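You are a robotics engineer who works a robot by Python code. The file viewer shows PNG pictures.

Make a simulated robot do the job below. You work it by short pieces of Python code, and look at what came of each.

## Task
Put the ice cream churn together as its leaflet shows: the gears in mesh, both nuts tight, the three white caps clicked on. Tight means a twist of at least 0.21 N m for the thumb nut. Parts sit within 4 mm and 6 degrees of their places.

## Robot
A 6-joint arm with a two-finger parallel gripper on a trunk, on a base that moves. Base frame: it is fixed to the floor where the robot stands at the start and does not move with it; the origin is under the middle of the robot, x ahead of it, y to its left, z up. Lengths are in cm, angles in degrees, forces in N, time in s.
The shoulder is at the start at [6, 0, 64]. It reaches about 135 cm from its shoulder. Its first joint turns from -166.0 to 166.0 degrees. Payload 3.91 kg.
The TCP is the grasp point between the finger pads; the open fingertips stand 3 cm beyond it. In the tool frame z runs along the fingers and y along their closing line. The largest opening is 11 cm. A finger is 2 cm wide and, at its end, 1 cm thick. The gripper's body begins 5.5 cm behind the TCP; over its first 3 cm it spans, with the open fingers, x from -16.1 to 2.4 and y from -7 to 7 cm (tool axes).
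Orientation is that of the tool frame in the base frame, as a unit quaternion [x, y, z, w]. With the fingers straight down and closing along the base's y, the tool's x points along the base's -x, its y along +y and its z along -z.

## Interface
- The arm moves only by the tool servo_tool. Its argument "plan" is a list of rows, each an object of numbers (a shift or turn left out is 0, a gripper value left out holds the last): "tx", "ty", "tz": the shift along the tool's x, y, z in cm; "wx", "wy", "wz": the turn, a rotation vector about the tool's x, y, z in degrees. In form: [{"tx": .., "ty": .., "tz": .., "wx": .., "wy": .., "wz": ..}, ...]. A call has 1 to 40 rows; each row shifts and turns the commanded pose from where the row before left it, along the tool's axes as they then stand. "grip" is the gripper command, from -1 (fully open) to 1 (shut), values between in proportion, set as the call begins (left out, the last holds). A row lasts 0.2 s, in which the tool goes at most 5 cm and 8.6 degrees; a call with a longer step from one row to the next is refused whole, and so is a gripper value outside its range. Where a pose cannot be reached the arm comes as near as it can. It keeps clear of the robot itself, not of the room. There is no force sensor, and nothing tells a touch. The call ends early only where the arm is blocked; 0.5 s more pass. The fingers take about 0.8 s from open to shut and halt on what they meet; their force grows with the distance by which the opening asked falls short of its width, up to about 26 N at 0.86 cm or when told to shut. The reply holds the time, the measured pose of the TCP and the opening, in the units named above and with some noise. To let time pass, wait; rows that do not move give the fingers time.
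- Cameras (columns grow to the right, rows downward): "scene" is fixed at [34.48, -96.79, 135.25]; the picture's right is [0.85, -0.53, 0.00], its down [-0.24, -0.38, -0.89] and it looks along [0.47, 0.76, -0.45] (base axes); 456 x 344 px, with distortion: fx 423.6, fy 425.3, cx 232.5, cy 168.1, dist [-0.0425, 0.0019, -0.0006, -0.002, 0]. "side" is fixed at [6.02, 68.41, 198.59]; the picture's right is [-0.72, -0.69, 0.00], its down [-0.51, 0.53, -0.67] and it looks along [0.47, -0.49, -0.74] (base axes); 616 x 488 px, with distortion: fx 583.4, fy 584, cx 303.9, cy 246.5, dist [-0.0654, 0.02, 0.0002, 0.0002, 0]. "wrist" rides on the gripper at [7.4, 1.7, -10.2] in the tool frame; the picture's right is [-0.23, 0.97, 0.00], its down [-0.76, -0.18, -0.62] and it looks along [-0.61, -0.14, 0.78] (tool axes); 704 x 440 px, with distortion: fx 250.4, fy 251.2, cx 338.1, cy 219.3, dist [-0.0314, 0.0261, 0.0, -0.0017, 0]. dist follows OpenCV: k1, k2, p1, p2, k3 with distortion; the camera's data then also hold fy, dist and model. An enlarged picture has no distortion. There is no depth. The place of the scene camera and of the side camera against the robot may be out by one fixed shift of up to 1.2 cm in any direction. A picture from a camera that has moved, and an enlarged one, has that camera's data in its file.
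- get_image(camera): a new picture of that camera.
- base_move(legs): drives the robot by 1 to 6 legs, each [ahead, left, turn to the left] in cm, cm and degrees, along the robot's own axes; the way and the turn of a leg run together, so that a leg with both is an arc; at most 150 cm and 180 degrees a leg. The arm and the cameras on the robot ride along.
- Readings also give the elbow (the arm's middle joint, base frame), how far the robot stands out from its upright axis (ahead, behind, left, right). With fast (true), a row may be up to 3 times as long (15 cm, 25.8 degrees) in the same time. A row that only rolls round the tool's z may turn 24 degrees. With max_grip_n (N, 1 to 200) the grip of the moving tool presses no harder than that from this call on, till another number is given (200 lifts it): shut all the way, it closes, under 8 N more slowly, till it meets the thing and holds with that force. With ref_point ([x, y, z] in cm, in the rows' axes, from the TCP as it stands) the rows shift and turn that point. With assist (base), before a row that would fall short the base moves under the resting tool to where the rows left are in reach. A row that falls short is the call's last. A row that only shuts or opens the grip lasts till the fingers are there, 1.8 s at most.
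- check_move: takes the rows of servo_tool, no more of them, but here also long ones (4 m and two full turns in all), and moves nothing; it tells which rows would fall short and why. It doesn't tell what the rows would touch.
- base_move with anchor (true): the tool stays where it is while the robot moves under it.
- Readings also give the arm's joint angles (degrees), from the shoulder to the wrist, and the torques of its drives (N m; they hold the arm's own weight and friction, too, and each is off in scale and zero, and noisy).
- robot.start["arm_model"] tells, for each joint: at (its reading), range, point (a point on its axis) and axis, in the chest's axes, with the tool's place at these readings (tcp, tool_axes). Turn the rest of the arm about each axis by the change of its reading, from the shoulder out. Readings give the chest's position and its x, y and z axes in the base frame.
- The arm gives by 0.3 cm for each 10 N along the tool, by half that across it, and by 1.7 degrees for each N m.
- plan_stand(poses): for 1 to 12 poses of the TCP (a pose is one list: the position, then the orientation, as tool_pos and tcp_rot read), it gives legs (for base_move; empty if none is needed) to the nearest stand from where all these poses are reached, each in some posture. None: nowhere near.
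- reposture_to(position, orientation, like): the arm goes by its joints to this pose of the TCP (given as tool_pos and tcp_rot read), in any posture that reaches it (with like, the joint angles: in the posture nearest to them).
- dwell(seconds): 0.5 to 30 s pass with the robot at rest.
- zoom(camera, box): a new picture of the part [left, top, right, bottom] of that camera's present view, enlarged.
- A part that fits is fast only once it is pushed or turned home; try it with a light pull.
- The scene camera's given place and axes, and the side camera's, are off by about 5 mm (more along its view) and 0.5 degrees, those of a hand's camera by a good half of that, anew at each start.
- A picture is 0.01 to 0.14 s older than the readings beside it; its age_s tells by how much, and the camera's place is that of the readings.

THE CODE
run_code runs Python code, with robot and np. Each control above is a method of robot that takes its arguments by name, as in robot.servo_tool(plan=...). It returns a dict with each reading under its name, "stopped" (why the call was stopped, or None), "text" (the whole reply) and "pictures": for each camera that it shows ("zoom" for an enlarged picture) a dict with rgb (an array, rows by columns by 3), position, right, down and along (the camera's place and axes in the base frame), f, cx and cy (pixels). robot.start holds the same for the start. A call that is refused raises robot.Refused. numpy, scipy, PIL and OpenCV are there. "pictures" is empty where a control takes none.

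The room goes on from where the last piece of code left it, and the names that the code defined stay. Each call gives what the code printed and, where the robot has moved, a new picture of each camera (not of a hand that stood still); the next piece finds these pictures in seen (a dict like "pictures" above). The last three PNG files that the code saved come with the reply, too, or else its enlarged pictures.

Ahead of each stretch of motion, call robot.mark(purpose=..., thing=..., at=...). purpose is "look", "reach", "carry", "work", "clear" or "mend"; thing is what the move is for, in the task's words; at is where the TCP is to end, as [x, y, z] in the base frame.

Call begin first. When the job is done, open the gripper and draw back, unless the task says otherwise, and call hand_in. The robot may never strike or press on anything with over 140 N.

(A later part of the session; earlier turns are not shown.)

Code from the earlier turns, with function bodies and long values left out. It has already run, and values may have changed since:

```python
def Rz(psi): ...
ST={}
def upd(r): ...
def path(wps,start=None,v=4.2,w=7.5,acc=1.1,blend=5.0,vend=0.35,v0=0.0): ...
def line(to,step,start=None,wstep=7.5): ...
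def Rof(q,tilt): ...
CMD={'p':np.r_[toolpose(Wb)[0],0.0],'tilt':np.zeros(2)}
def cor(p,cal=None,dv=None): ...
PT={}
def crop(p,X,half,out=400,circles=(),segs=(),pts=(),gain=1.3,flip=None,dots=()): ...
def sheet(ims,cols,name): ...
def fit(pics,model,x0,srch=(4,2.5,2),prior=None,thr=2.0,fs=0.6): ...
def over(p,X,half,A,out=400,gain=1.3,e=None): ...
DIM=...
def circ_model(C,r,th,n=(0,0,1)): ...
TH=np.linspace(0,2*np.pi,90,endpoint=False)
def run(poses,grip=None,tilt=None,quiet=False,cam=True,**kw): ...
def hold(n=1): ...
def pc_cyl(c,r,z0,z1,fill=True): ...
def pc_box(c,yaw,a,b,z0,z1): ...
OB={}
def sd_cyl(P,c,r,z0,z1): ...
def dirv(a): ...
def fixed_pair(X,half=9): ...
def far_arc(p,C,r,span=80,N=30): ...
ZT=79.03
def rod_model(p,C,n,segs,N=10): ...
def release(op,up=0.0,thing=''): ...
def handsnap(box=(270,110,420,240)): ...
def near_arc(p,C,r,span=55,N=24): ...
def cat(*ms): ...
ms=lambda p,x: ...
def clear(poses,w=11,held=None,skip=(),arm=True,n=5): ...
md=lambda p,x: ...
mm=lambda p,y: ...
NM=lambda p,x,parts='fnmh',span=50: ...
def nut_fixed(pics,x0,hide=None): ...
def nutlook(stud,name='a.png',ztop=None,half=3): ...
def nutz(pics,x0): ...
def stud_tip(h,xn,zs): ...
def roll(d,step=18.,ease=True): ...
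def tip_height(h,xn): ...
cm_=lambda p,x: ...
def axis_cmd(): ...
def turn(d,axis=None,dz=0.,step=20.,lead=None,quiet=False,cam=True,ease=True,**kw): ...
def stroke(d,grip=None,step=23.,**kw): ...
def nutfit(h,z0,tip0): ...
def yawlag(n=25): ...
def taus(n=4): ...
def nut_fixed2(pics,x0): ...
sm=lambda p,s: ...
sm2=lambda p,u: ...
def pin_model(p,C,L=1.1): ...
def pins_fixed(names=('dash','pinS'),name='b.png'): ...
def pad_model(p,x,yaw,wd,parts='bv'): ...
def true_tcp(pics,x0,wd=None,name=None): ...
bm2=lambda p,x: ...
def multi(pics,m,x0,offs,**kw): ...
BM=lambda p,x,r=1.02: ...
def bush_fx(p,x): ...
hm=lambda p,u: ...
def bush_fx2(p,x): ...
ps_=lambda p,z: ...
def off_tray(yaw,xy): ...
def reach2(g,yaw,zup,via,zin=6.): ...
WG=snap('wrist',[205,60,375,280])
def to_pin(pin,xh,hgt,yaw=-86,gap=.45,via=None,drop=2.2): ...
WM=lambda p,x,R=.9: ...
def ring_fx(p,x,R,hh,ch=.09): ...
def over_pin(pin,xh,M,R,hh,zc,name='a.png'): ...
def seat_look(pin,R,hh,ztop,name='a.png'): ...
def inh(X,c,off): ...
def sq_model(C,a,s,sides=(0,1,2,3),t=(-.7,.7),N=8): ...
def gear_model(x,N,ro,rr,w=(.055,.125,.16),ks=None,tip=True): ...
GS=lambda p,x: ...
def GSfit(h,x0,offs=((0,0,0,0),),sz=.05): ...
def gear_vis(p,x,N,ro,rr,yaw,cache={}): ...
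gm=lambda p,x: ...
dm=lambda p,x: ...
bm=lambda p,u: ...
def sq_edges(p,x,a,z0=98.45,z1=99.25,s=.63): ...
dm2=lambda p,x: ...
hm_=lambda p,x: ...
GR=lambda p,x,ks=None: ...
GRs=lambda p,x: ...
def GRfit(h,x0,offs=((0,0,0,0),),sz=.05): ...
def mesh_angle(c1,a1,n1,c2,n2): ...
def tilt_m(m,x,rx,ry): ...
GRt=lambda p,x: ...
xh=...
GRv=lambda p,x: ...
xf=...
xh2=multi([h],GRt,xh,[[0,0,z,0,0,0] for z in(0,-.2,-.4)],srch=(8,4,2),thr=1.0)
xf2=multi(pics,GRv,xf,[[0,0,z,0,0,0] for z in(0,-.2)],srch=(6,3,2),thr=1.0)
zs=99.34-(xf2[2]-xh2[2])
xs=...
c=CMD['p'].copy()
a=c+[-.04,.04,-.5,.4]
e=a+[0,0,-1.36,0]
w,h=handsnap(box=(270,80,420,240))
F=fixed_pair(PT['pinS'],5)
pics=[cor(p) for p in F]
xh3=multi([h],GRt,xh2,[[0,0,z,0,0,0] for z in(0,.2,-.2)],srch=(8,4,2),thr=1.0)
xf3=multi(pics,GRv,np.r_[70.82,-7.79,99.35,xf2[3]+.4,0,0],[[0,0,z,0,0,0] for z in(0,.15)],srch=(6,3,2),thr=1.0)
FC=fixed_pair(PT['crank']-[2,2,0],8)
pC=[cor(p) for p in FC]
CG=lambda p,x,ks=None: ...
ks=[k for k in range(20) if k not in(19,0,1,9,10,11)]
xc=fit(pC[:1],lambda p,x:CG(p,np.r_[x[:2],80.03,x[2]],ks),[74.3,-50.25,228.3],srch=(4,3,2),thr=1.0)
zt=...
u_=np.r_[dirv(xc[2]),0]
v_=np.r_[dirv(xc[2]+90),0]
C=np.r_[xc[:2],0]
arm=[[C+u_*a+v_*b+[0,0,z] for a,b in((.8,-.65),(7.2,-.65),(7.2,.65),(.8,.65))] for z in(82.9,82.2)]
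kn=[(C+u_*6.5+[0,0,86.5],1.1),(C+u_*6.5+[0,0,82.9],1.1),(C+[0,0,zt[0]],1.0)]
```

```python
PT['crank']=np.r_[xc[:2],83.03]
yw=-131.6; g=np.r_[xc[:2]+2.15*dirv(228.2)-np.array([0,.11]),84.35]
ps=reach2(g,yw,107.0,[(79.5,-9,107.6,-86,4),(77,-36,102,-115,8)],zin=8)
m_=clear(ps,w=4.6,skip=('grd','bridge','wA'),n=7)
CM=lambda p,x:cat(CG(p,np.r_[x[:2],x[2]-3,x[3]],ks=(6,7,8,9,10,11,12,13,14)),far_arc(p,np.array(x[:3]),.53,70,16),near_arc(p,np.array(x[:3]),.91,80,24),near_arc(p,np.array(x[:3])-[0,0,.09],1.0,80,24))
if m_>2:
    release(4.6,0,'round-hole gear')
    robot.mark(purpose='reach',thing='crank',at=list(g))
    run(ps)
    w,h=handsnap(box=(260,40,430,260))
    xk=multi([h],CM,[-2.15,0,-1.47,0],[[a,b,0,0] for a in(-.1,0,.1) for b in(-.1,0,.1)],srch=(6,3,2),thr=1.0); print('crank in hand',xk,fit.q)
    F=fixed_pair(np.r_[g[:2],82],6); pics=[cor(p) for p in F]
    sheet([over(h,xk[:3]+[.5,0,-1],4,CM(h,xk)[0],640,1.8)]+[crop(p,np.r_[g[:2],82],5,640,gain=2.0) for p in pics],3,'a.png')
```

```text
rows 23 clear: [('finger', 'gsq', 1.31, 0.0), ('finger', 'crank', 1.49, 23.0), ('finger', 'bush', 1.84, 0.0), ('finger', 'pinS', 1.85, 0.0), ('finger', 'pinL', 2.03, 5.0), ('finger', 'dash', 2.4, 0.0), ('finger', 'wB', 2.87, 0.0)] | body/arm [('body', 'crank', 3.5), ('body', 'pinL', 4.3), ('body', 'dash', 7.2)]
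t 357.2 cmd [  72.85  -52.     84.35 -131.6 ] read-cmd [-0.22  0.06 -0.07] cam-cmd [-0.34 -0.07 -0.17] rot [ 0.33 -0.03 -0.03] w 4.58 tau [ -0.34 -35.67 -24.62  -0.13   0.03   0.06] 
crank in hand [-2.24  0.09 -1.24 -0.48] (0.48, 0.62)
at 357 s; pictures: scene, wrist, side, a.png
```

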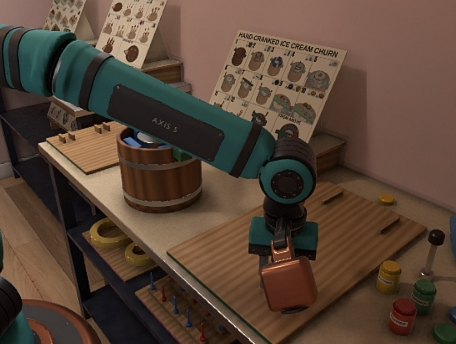

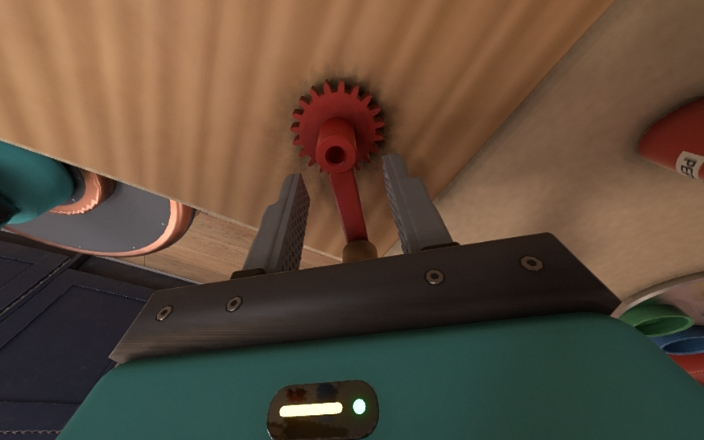

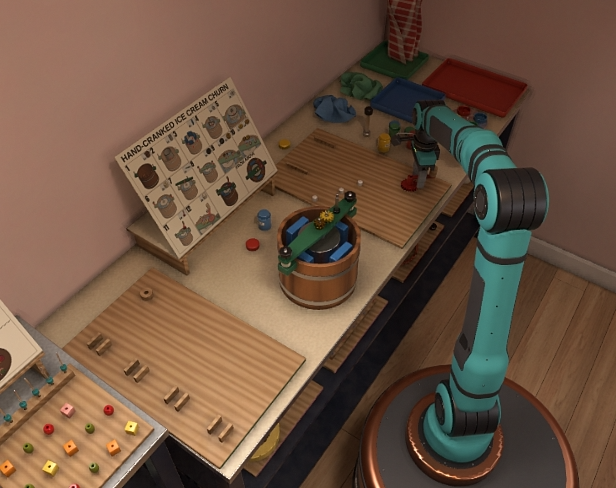

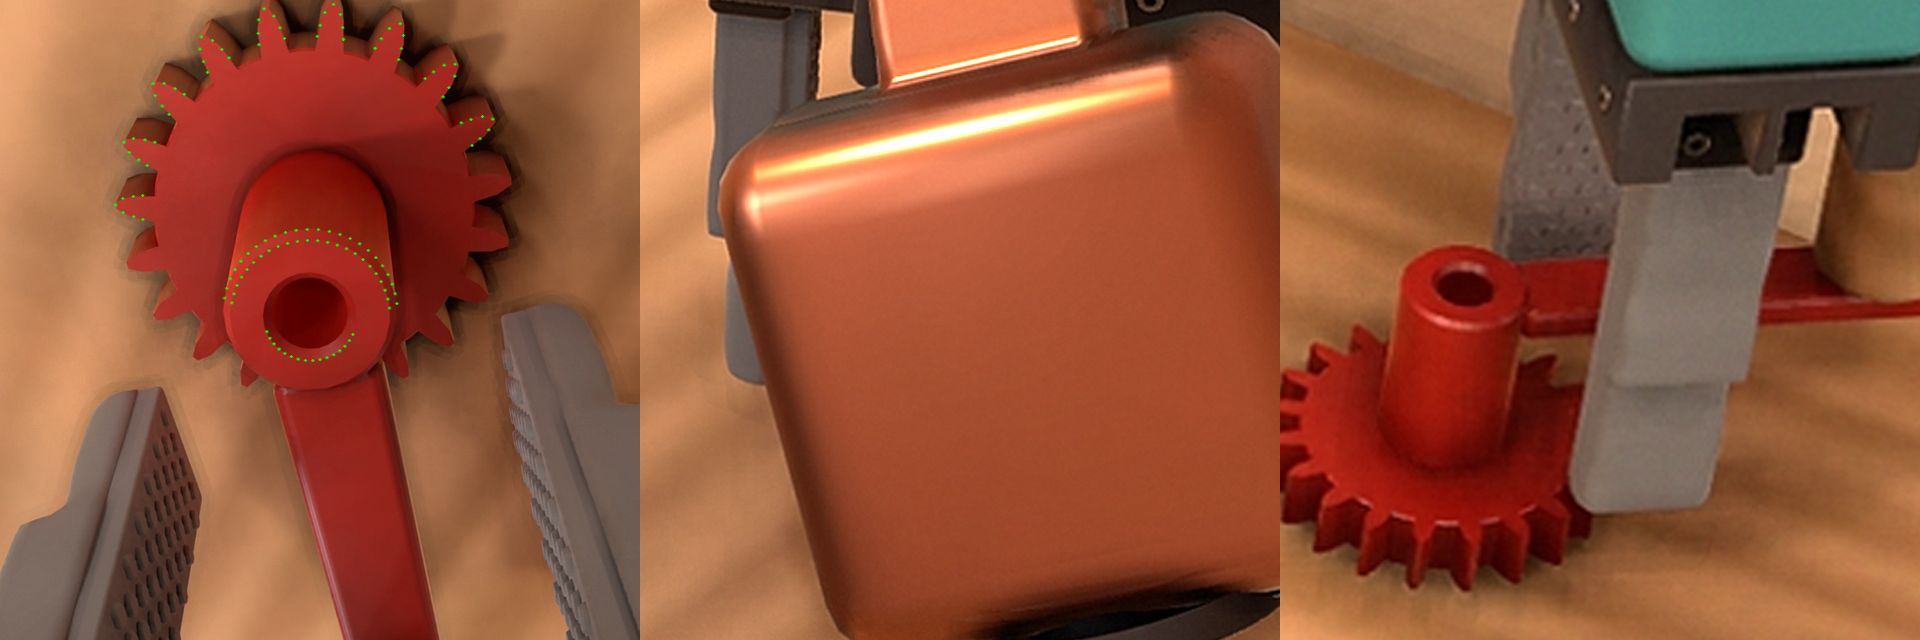

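```python
run(hold(),grip=0)
w,h=handsnap(box=(260,40,430,260))
CMt=lambda p,x:tilt_m(cat(CG(p,np.r_[x[:2],x[2]-3,x[3]],ks=(4,5,6,7,8,9,10,11,12,13,14,15)),far_arc(p,np.array(x[:3]),.53,70,16),near_arc(p,np.array(x[:3]),.91,80,24),near_arc(p,np.array(x[:3])-[0,0,.09],1.0,80,24),near_arc(p,np.array(x[:3])-[0,0,3],1.0,60,16)),x,x[4],x[5])
xk=multi([h],CMt,[-2.24,0,-1.24,0,0,0],[[a,b,0,0,0,0] for a in(-.05,.05) for b in(-.05,.05)],srch=(6,3,2),thr=1.0); print('crank in hand',xk,fit.q)
yw=1.8-xk[3]+.2
OB0=np.array([-.08,.09])-.11*dirv(yw)
tg=PT['pinL'][:2]-OB0-Rz(yw).apply([xk[0],xk[1],0])[:2]; zc=103.41+.7+4.0-xk[2]-.22
c=CMD['p'].copy()
def held_crank(H): return np.minimum.reduce([sd_cyl(H,xk[:2],2.7,xk[2]-4,xk[2]-3),sd_cyl(H,xk[:2],1.0,xk[2]-4,xk[2]),sd_cyl(H,xk[:2]+[6.5,0],1.15,xk[2]-.7,xk[2]+3.2)])
ps=path([(c[0],c[1],c[2]+9,c[3],5),(74,-36,zc+1.5,-70,8),(tg[0],tg[1],zc+1.6,yw,1.3),(tg[0],tg[1],zc,yw)],acc=.6,v=3.4,w=6.5,vend=.2)
m_=clear(ps,w=1.3,held=held_crank,skip=('crank',),n=7)
sheet([over(h,xk[:3]+[.5,0,-1],4.3,CMt(h,xk)[0],800,1.8)],1,'b.png')
```

```text
t 358.0 cmd [  72.85  -52.     84.35 -131.6 ] read-cmd [-0.16  0.28  0.12] cam-cmd [-0.16  0.25 -0.02] rot [ 0.49  0.07 -0.05] w 1.34 tau [  0.12 -36.31 -24.38  -0.09   0.2    0.01] 
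crank in hand [-2.12 -0.01 -1.29 -0.35 -0.81  0.93] (0.41, 0.38)
rows 29 clear: [('held', 'pinL', 0.74, 29.0), ('finger', 'pinL', 3.22, 29.0), ('held', 'pinS', 3.88, 29.0), ('held', 'grd', 4.71, 29.0), ('held', 'nutA', 4.77, 29.0), ('held', 'studR', 4.8, 29.0), ('held', 'dash', 5.28, 29.0)] | body/arm [('body', 'pinL', 11.5), ('body', 'cap3', 13.1), ('body', 'jars', 13.3)]
at 358 s; pictures: scene, wrist, side, b.png
```

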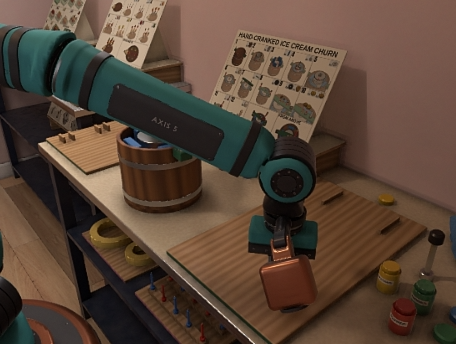

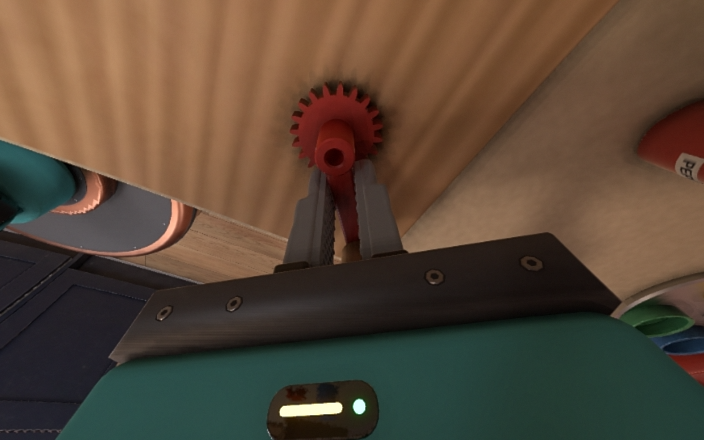

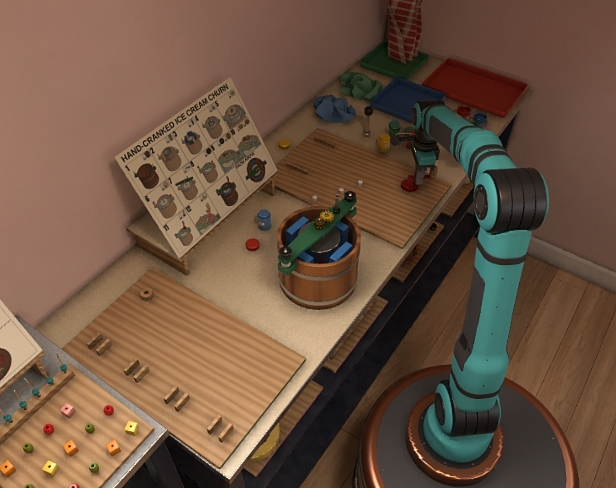

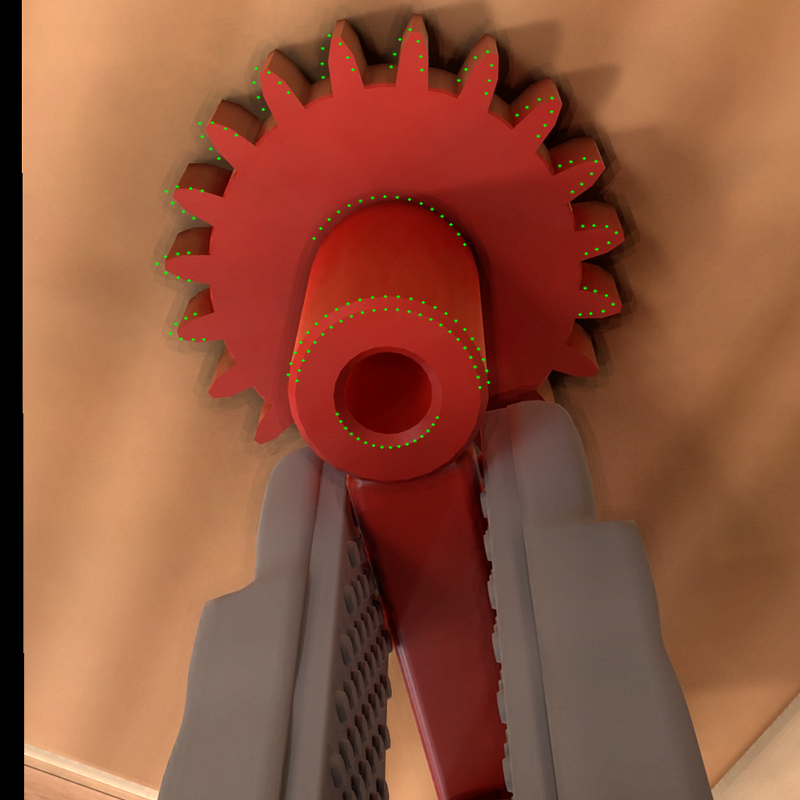

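```python
def CMfit(h,x0): return multi([h],CMt,x0,[[0,0,0,a,rx,ry] for a in(0,) for rx in(-1.5,0,1.5,3) for ry in(-2,0,2)],srch=(8,4,2),thr=1.0)
xk=CMfit(h,np.array([-2.12,-.01,-1.29,0,0,0])); print('crank in hand',xk,fit.q)
sheet([over(h,xk[:3]+[.5,0,-1],4.3,CMt(h,xk)[0],900,2.0)],1,'b.png')
```

```text
crank in hand [-2.13 -0.01 -1.27 -0.08  0.52 -0.16] (0.29, 0.71)
at 358 s; pictures: b.png
```

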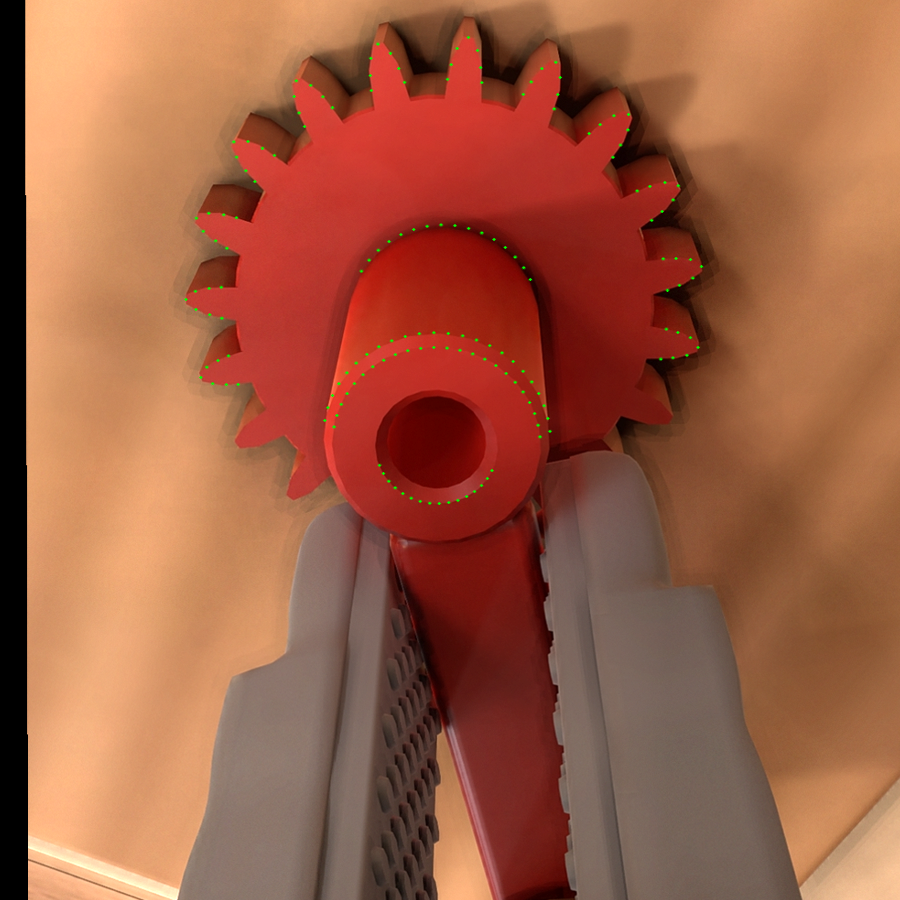

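```python
yw=1.8-xk[3]+.2
tg=PT['pinL'][:2]-OB0-Rz(yw).apply([xk[0],xk[1],0])[:2]; zc=103.41+.7+4.0-xk[2]-.22
c=CMD['p'].copy()
ps=path([(c[0],c[1],c[2]+9,c[3],5),(74,-36,zc+1.5,-70,8),(tg[0],tg[1],zc+1.6,yw,1.3),(tg[0],tg[1],zc,yw)],acc=.6,v=3.4,w=6.5,vend=.2)
robot.mark(purpose='carry',thing='crank',at=[tg[0],tg[1],103.6])
run(ps)
w,h=handsnap(box=(260,40,460,260)); xk2=CMfit(h,xk); print('crank in hand',xk2,fit.q)
F=fixed_pair(PT['pinL']+[0,0,0],7); pics=[cor(p) for p in F]
sheet([over(h,xk2[:3]+[0,1,-3],6,CMt(h,xk2)[0],640,1.8)]+[crop(p,PT['pinL']+[1,0,0],6,640,gain=2.0) for p in pics],3,'a.png')
```

```text
t 365.1 cmd [ 73.39 -11.8  109.16   2.08] read-cmd [0.03 0.07 0.14] cam-cmd [-0.03 -0.04  0.12] rot [ 0.11 -0.15 -0.16] w 1.34 tau [ -0.23 -18.84 -26.53   0.08  -0.17  -0.05] 
crank in hand [-2.14 -0.01 -1.27 -0.11  0.51 -0.17] (0.25, 0.69)
at 365 s; pictures: scene, wrist, side, a.png
```

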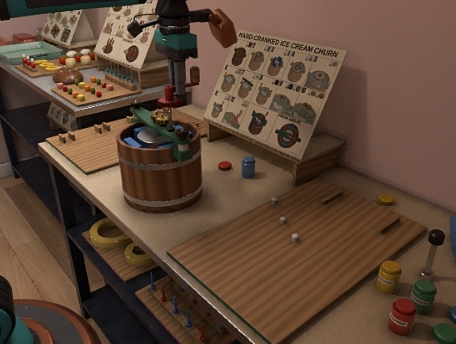

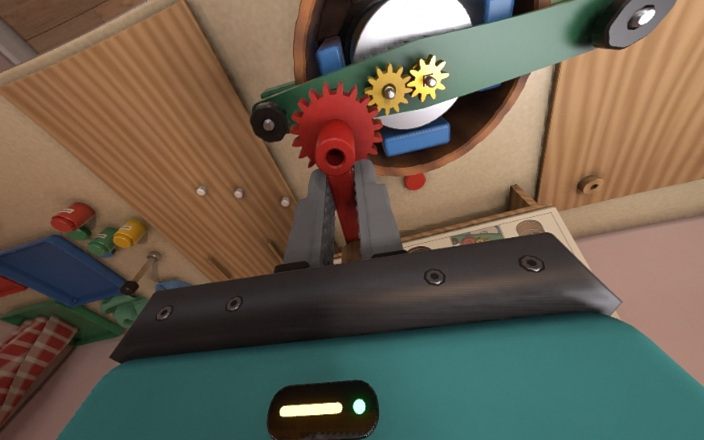

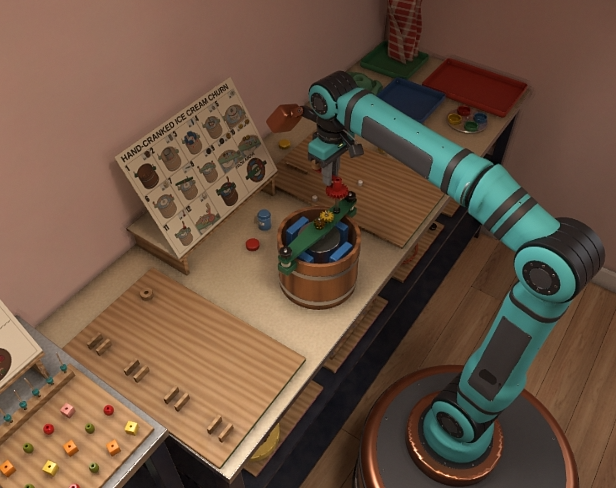

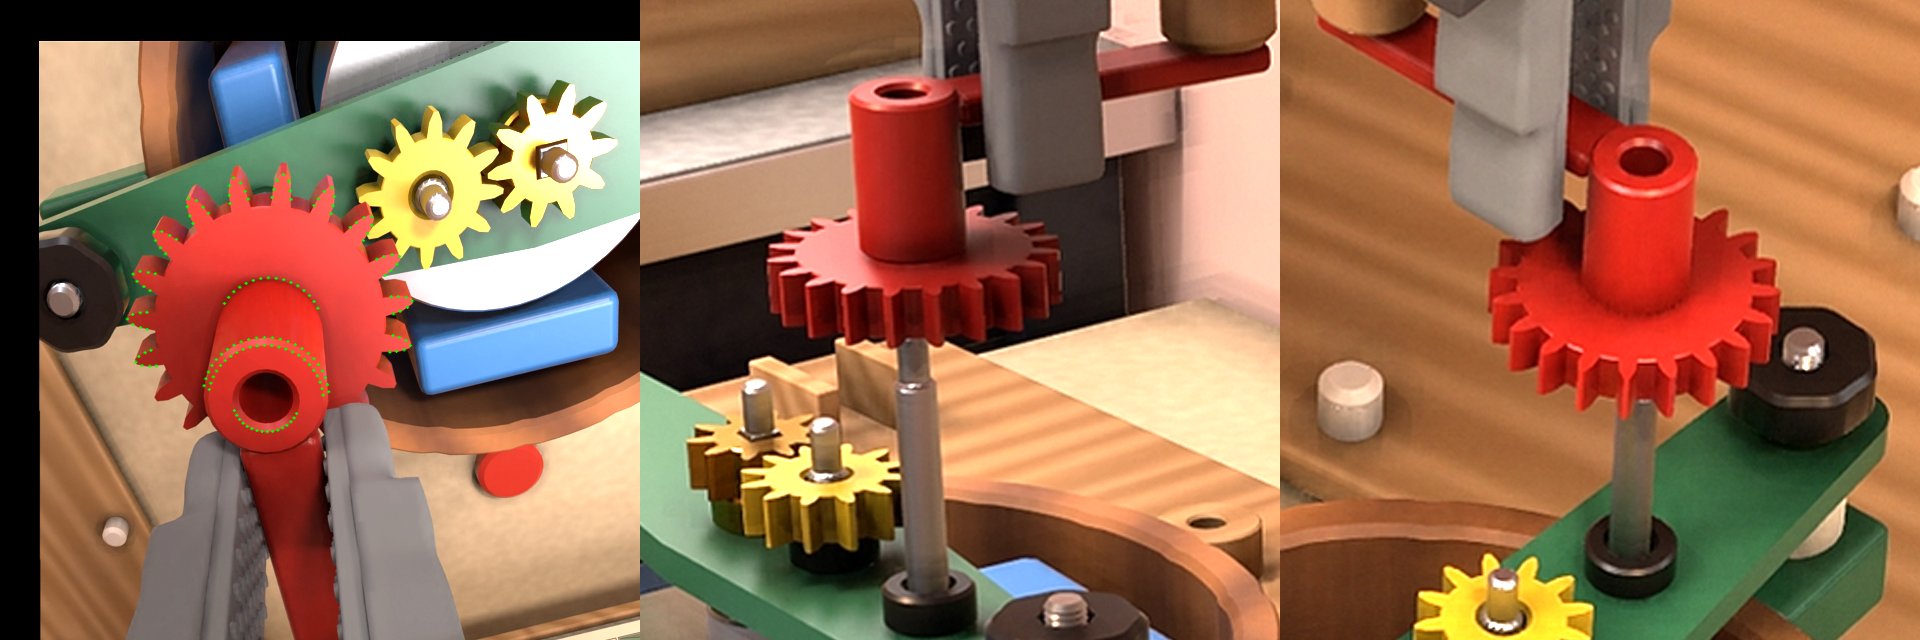

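```python
def CF(p,x):
    v=np.array(p['position'])-x[:3]; a0=np.degrees(np.arctan2(v[1],v[0]))
    ks=[k for k in range(20) if np.cos(np.radians(2+18*k-np.round(a0)))>-.3]
    return tilt_m(cat(CG(p,np.r_[x[:2],x[2]-3,x[3]],ks=ks),rod_model(p,np.array(x[:3]),[0,0],[(1.0,2.2,1.0)],12),far_arc(p,np.array(x[:3]),.53,70,12),near_arc(p,np.array(x[:3]),.91,70,16)),x,x[4],x[5])
xf=multi(pics,CF,np.r_[PT['pinL'][:2],108.05,1.8,0,0],[[a,b,z,0,0,0] for a in(-.08,.08) for b in(-.08,.08) for z in(-.08,.05)],srch=(6,3,2),thr=1.0); print('crank fixed',xf,fit.q)
pm=lambda p,x:rod_model(p,np.r_[x,103.41],[0,0],[(1.4 if p['cam']=='scene' else 2.0,4.6,.4)],16)
xp=fit(pics,pm,PT['pinL'][:2],srch=(4,2,2),thr=1.0); print('pin',xp,fit.q)
xi=fit(pics,lambda p,x:gear_model(np.array(x),12,1.69,1.18),np.r_[70.8,-7.81,99.37,-67.7],srch=(4,3,2),thr=1.0); print('idler',xi,fit.q)
zs=99.36-(xf[2]-xk2[2])
xih=multi([h],lambda p,x:gear_model(np.array(x),12,1.69,1.18),np.r_[xk2[0]-.12,4.0,zs,-69.7],[[a,b,0,0] for a in(-.1,0,.1) for b in(-.1,0,.1)],srch=(6,3,2),thr=1.0,prior=lambda y:np.array([(y[2]-zs)/.03])); print('idler in hand',xih,fit.q,zs)
L=np.degrees(np.arctan2(xp[1]-xi[1],xp[0]-xi[0])); print('tooth wanted',mesh_angle(xi[:2],xi[3]+15,12,xp,20)+90,'is',xf[3])
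print('shift',xp-xf[:2])
sheet([over(h,xk2[:3]+[0,1,-3],6,np.vstack([CMt(h,xk2)[0],gear_model(xih,12,1.69,1.18)[0]]),640,1.4)]+[over(p,PT['pinL']+[0,0,0],6,np.vstack([CF(p,xf)[0],pm(p,xp)[0],gear_model(xi,12,1.69,1.18)[0]]),640,gain=2.0) for p in pics],3,'a.png')
```

```text
crank fixed [ 71.24 -11.79 107.94   1.87   0.66  -0.14] (0.12, 0.89)
pin [ 71.06 -11.79] (0.13, 0.84)
idler [ 70.77  -7.82  99.35 -67.76] (0.22, 0.89)
idler in hand [ -2.51   3.91  -9.67 -69.7 ] (0.35, 0.71) -9.843010762819716
tooth wanted 2.3800558324911236 is 1.8652107799079338
shift [-0.18 -0.  ]
at 365 s; pictures: a.png
```

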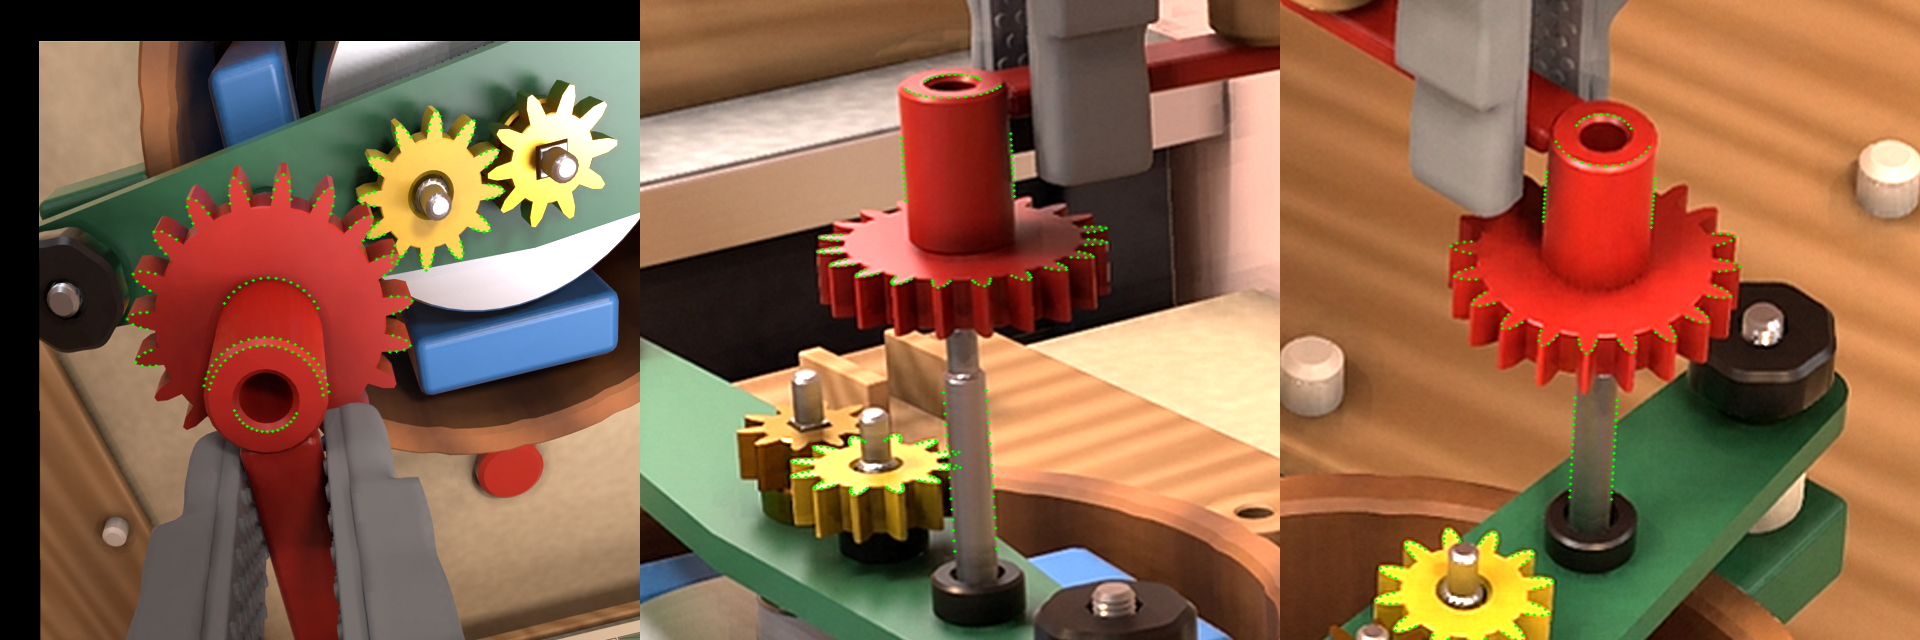

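```python
c=CMD['p'].copy(); a=c+[-.17,.03,-.38,.5]
run(line(a,.2),tilt=[-.55,.1],cam=False,quiet=True) if False else None
b=a+[0,0,-1.6,0]; d=a+[0,0,-4.0,0]; e=a+[0,0,-5.22,0]
ps=line(a,.22)+line(b,.32,start=a)+path([d],start=b,v=.6,acc=.2,v0=.32,vend=.25)+line(e,.22,start=d)
# the tilt is taken out within the first two rows
rows=[]; p_=c[:3].copy(); R_=Rof(c,CMD['tilt']); t1=np.array([-.55,.1])
for i,q in enumerate(ps):
    Rn=Rof(q,t1*min(1,(i+1)/2)); dd=R_.inv().apply(q[:3]-p_); wv=(R_.inv()*Rn).as_rotvec(degrees=True)
    rows.append({k:round(float(x),4) for k,x in zip(['tx','ty','tz','wx','wy','wz'],np.r_[dd,wv]) if abs(x)>5e-5}); p_=q[:3].copy(); R_=Rn
r=robot.servo_tool(plan=rows); upd(r); CMD['p']=ps[-1].copy(); CMD['tilt']=t1
print(len(rows),'read-cmd',ST['pos']-CMD['p'][:3],ST['tau'],r['stopped'])
w,h=handsnap(box=(260,40,460,260)); xk3=CMfit(h,xk); print('crank in hand',xk3,fit.q)
F=fixed_pair(PT['pinL']+[0,0,-3],7); pics=[cor(p) for p in F]
xf=multi(pics,CF,np.r_[PT['pinL'][:2],102.36,2.4,0,0],[[0,0,z,0,0,0] for z in(0,.2,.5,1.)],srch=(6,3,2),thr=1.0); print('crank fixed',xf,fit.q)
sheet([over(h,xk3[:3]+[0,2,-3],6,CMt(h,xk3)[0],640,1.4)]+[over(p,PT['pinL']+[0,1,-3],6,CF(p,xf)[0],640,gain=2.0) for p in pics],3,'a.png')
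```

```text
18 read-cmd [-0.02 -0.01  0.19] [0.23, -18.55, 0.4, -25.3, -0.37, -0.03, -0.03] None
crank in hand [-2.14 -0.01 -1.26 -0.1   0.47 -0.17] (0.32, 0.62)
Traceback (most recent call last):
  File "code154", line 14, in <module>
    xf=multi(pics,CF,np.r_[PT['pinL'][:2],102.36,2.4,0,0],[[0,0,z,0,0,0] for z in(0,.2,.5,1.)],srch=(6,3,2),thr=1.0); print('crank fixed',xf,fit.q)
  File "code120", line 4, in multi
    x=fit(pics,m,np.array(x0,float)+o,**kw)
  File "code16", line 26, in fit
    s=least_squares(f,x,loss='cauchy',f_scale=fs,x_scale=0.1); x=s.x
  File "code16", line 24, in f
    res=[((proj(p,model(p,y)[0])-e)*nr).sum(1)[ok] for p,(e,nr,ok) in zip(pics,E)]
           ~~~~~~~~~~~~~~~~~~~~~^~
ValueError: operands could not be broadcast together with shapes (129,2) (136,2)
at 369 s; pictures: scene, wrist, side, 2425_zoom.png, 2426_zoom.png, 2427_zoom.png
```

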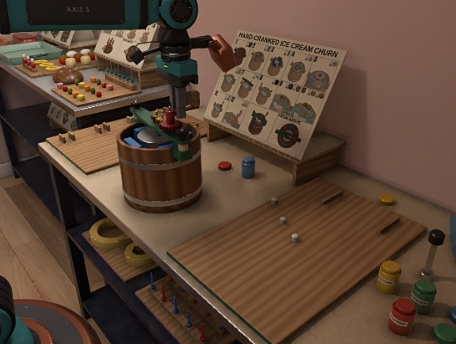

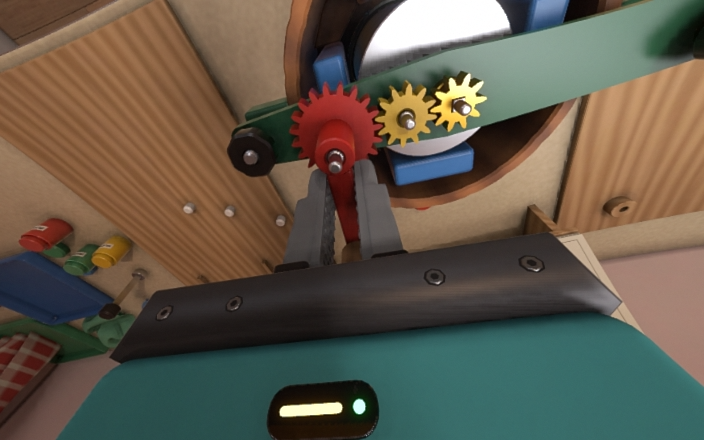

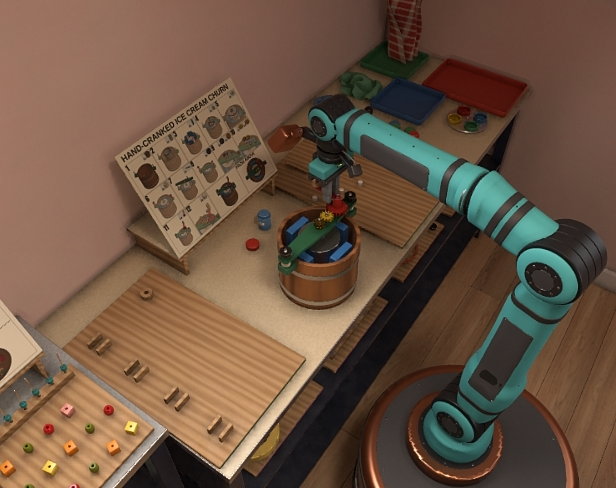

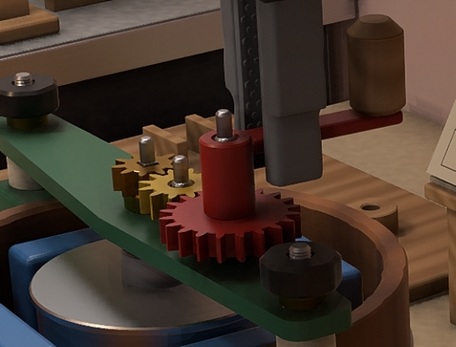

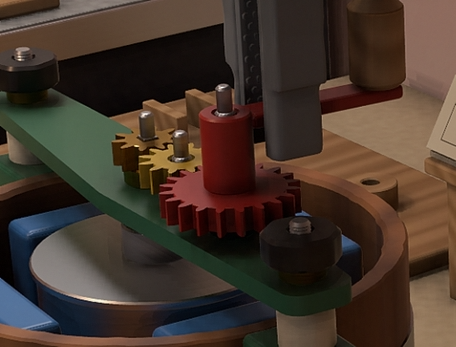

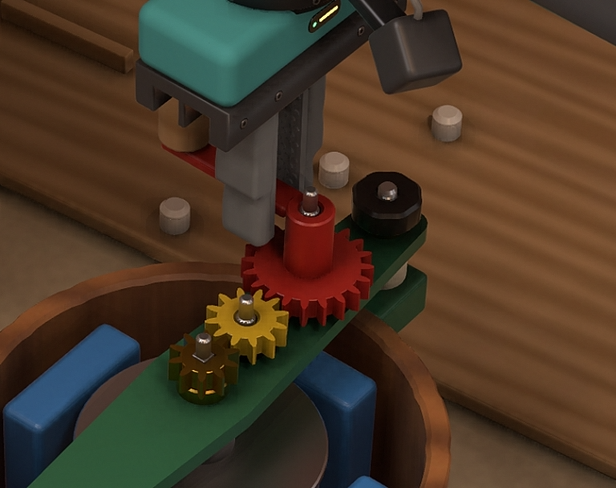

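```python
def CF(p,x):
    v=np.array(p['position'])-PT['pinL']; a0=np.degrees(np.arctan2(v[1],v[0]))
    ks=[k for k in range(20) if np.cos(np.radians(2+18*k-a0))>-.3]
    return tilt_m(cat(CG(p,np.r_[x[:2],x[2]-3,x[3]],ks=ks),rod_model(p,np.array(x[:3]),[0,0],[(1.0,2.2,1.0)],12),near_arc(p,np.array(x[:3]),.91,70,16)),x,x[4],x[5])
xf=multi(pics,CF,np.r_[PT['pinL'][:2],102.36,2.4,0,0],[[0,0,z,0,0,0] for z in(0,.2)],srch=(6,3,2),thr=1.0); print('crank fixed',xf,fit.q)
sheet([over(h,xk3[:3]+[0,2.5,-3],5.5,CMt(h,xk3)[0],640,1.4)]+[over(p,PT['pinL']+[0,1.5,-3],5.5,CF(p,xf)[0],640,gain=2.0) for p in pics],3,'a.png')
ims=[]; print(DIM)
for k in('cap1','cap2','cap3'):
    Fk=fixed_pair(PT[k],3); pk=[cor(p) for p in Fk]
    cm=lambda p,x:cat(rod_model(p,np.array(x[:3]),[0,0],[(.4,x[2]-ZT-.15,x[3])],10),near_arc(p,np.r_[x[:2],ZT+.05],x[3],60,16),circ_model(np.array(x[:3]),x[4],TH[::5]))
    x=fit(pk,cm,np.r_[PT[k][:2],80.4,.75,.5],srch=(5,3,2),thr=1.0); print(k,x,fit.q)
    ims+=[over(p,PT[k]-[0,0,.4],1.4,cm(p,x)[0],320,1.6) for p in pk]
sheet(ims,6,'b.png')
```

```text
crank fixed [ 71.06 -11.84 102.4    2.38   0.3    0.17] (0.13, 0.89)
{'spA': (1.1, 1.8), 'spB': (1.1, 1.8), 'wA': (0.88, 0.68), 'wB': (0.88, 0.68), 'cap1': (0.745, 1.15), 'cap2': (0.745, 1.15), 'cap3': (0.745, 1.15)}
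cap1 [ 91.15 -25.97  80.38   0.76   0.5 ] (0.2, 0.75)
cap2 [ 87.65 -33.92  80.37   0.76   0.5 ] (0.27, 0.71)
cap3 [ 85.81 -40.52  80.37   0.75   0.49] (0.21, 0.67)
at 369 s; pictures: a.png, b.png
```

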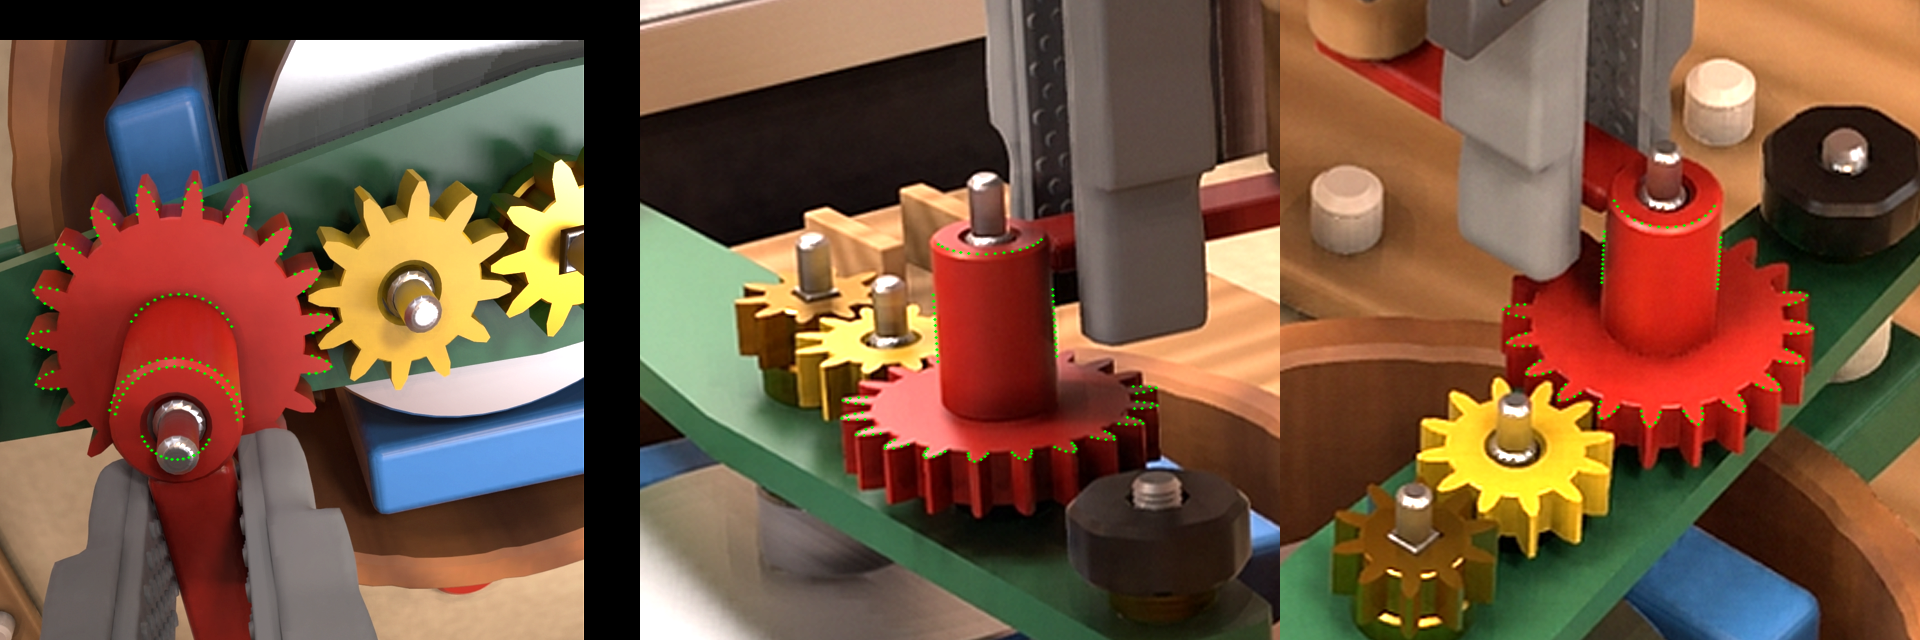

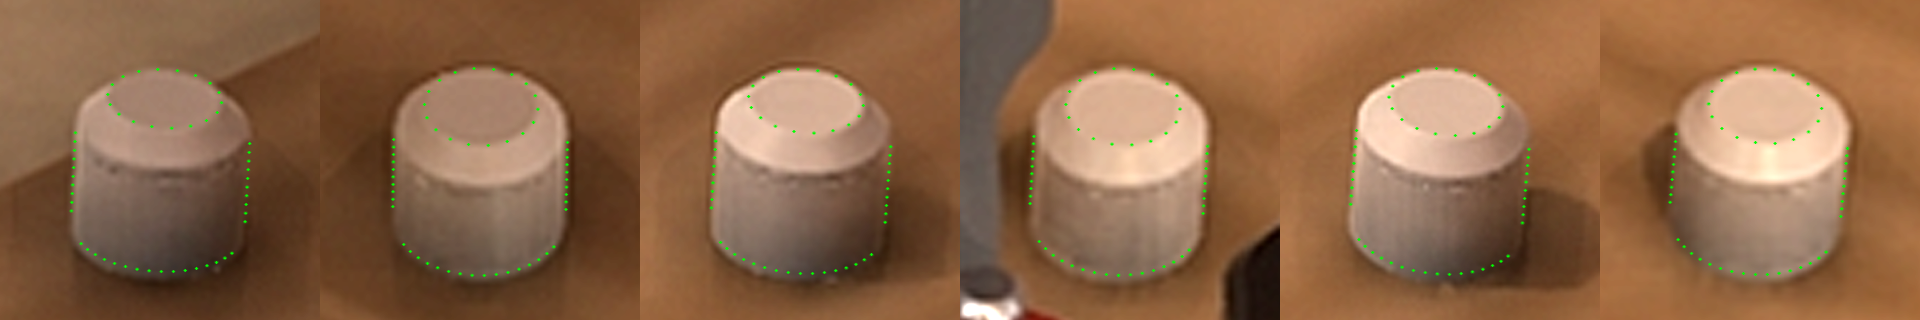

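```python
kc=PT['pinL'][:2]+6.5*dirv(2.4)
OB['crank']=np.vstack([pc_cyl(PT['pinL'][:2],2.7,98.4,99.4),pc_cyl(PT['pinL'][:2],1.0,99.4,102.4),pc_box(PT['pinL'][:2]+4*dirv(2.4),2.4,3.2,.65,101.7,102.35)]); OB['knob']=pc_cyl(kc,1.15,102.3,105.6)
for k,v in dict(cap1=(91.15,-25.97),cap2=(87.65,-33.92),cap3=(85.81,-40.52)).items(): PT[k]=np.r_[v,80.37]; OB[k]=pc_cyl(v,.75,79.03,80.37)
def KM(p,x): C=np.array(x[:3]); return cat(circ_model(C,.5,TH[::3]),near_arc(p,C-[0,0,.25],.75,100,30),near_arc(p,C-[0,0,1.28],.75,60,16))
def KMfit(h,x0,d=.1,sz=.06): return multi([h],KM,x0,[[a,b,0] for a in(-d,0,d) for b in(-d,0,d)],srch=(6,3,2),thr=1.0,prior=lambda y:np.array([(y[2]-x0[2])/sz]))
yw=-80; g=np.r_[PT['cap1'][:2]-np.array([-.08,.11]),82.4]
ps=reach2(g,yw,109.6,[(84,-21,108,-45,6)],zin=8)
m_=clear(ps,w=3.2,skip=('crank','bridge'),n=7)
```

```text
rows 20 clear: [('finger', 'knob', 0.62, 7.0), ('finger', 'cap1', 0.8, 19.0), ('finger', 'grd', 1.41, 0.0), ('finger', 'pinL', 1.46, 0.0), ('finger', 'pinS', 1.61, 0.0), ('finger', 'nutA', 1.96, 0.0), ('finger', 'wA', 2.63, 0.0)] | body/arm [('body', 'knob', 2.7), ('body', 'leaflet', 4.8), ('arm', 'knob', 5.0)]
at 369 s; pictures: none, as the robot has not moved
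```

```python
ps=reach2(g,yw,110.6,[(81,-21,111,-30,5)],zin=9)
m_=clear(ps,w=3.2,skip=('crank','bridge'),n=7)
if m_>2:
    release(3.2,0,'crank')
    robot.mark(purpose='reach',thing='white cap',at=list(g))
    run(ps,tilt=[0,0])
    w,h=handsnap(); xcap=KMfit(h,[0,0,-2.16]); print('cap in hand',xcap,fit.q)
    F=fixed_pair(PT['cap1'],4); pics=[cor(p) for p in F]
    sheet([over(h,xcap,2.2,KM(h,xcap)[0],640,1.3)]+[crop(p,PT['cap1'],3,640,gain=2.0) for p in pics],3,'a.png')
```

```text
rows 20 clear: [('finger', 'cap1', 0.8, 19.0), ('finger', 'grd', 1.41, 0.0), ('finger', 'pinL', 1.46, 0.0), ('finger', 'pinS', 1.61, 0.0), ('finger', 'nutA', 1.96, 0.0), ('finger', 'knob', 2.31, 6.0), ('finger', 'wA', 2.63, 0.0)] | body/arm [('body', 'knob', 3.0), ('body', 'leaflet', 4.8), ('arm', 'knob', 5.0)]
t 374.2 cmd [ 91.23 -26.08  82.4  -80.  ] read-cmd [-0.06 -0.06  0.24] cam-cmd [-0.05  0.01  0.08] rot [ 0.2  -0.01 -0.13] w 3.15 tau [ -0.54 -40.28 -23.9   -0.05  -0.17   0.09] 
cap in hand [-0.04 -0.07 -2.05] (0.45, 0.58)
at 374 s; pictures: scene, wrist, side, a.png
```

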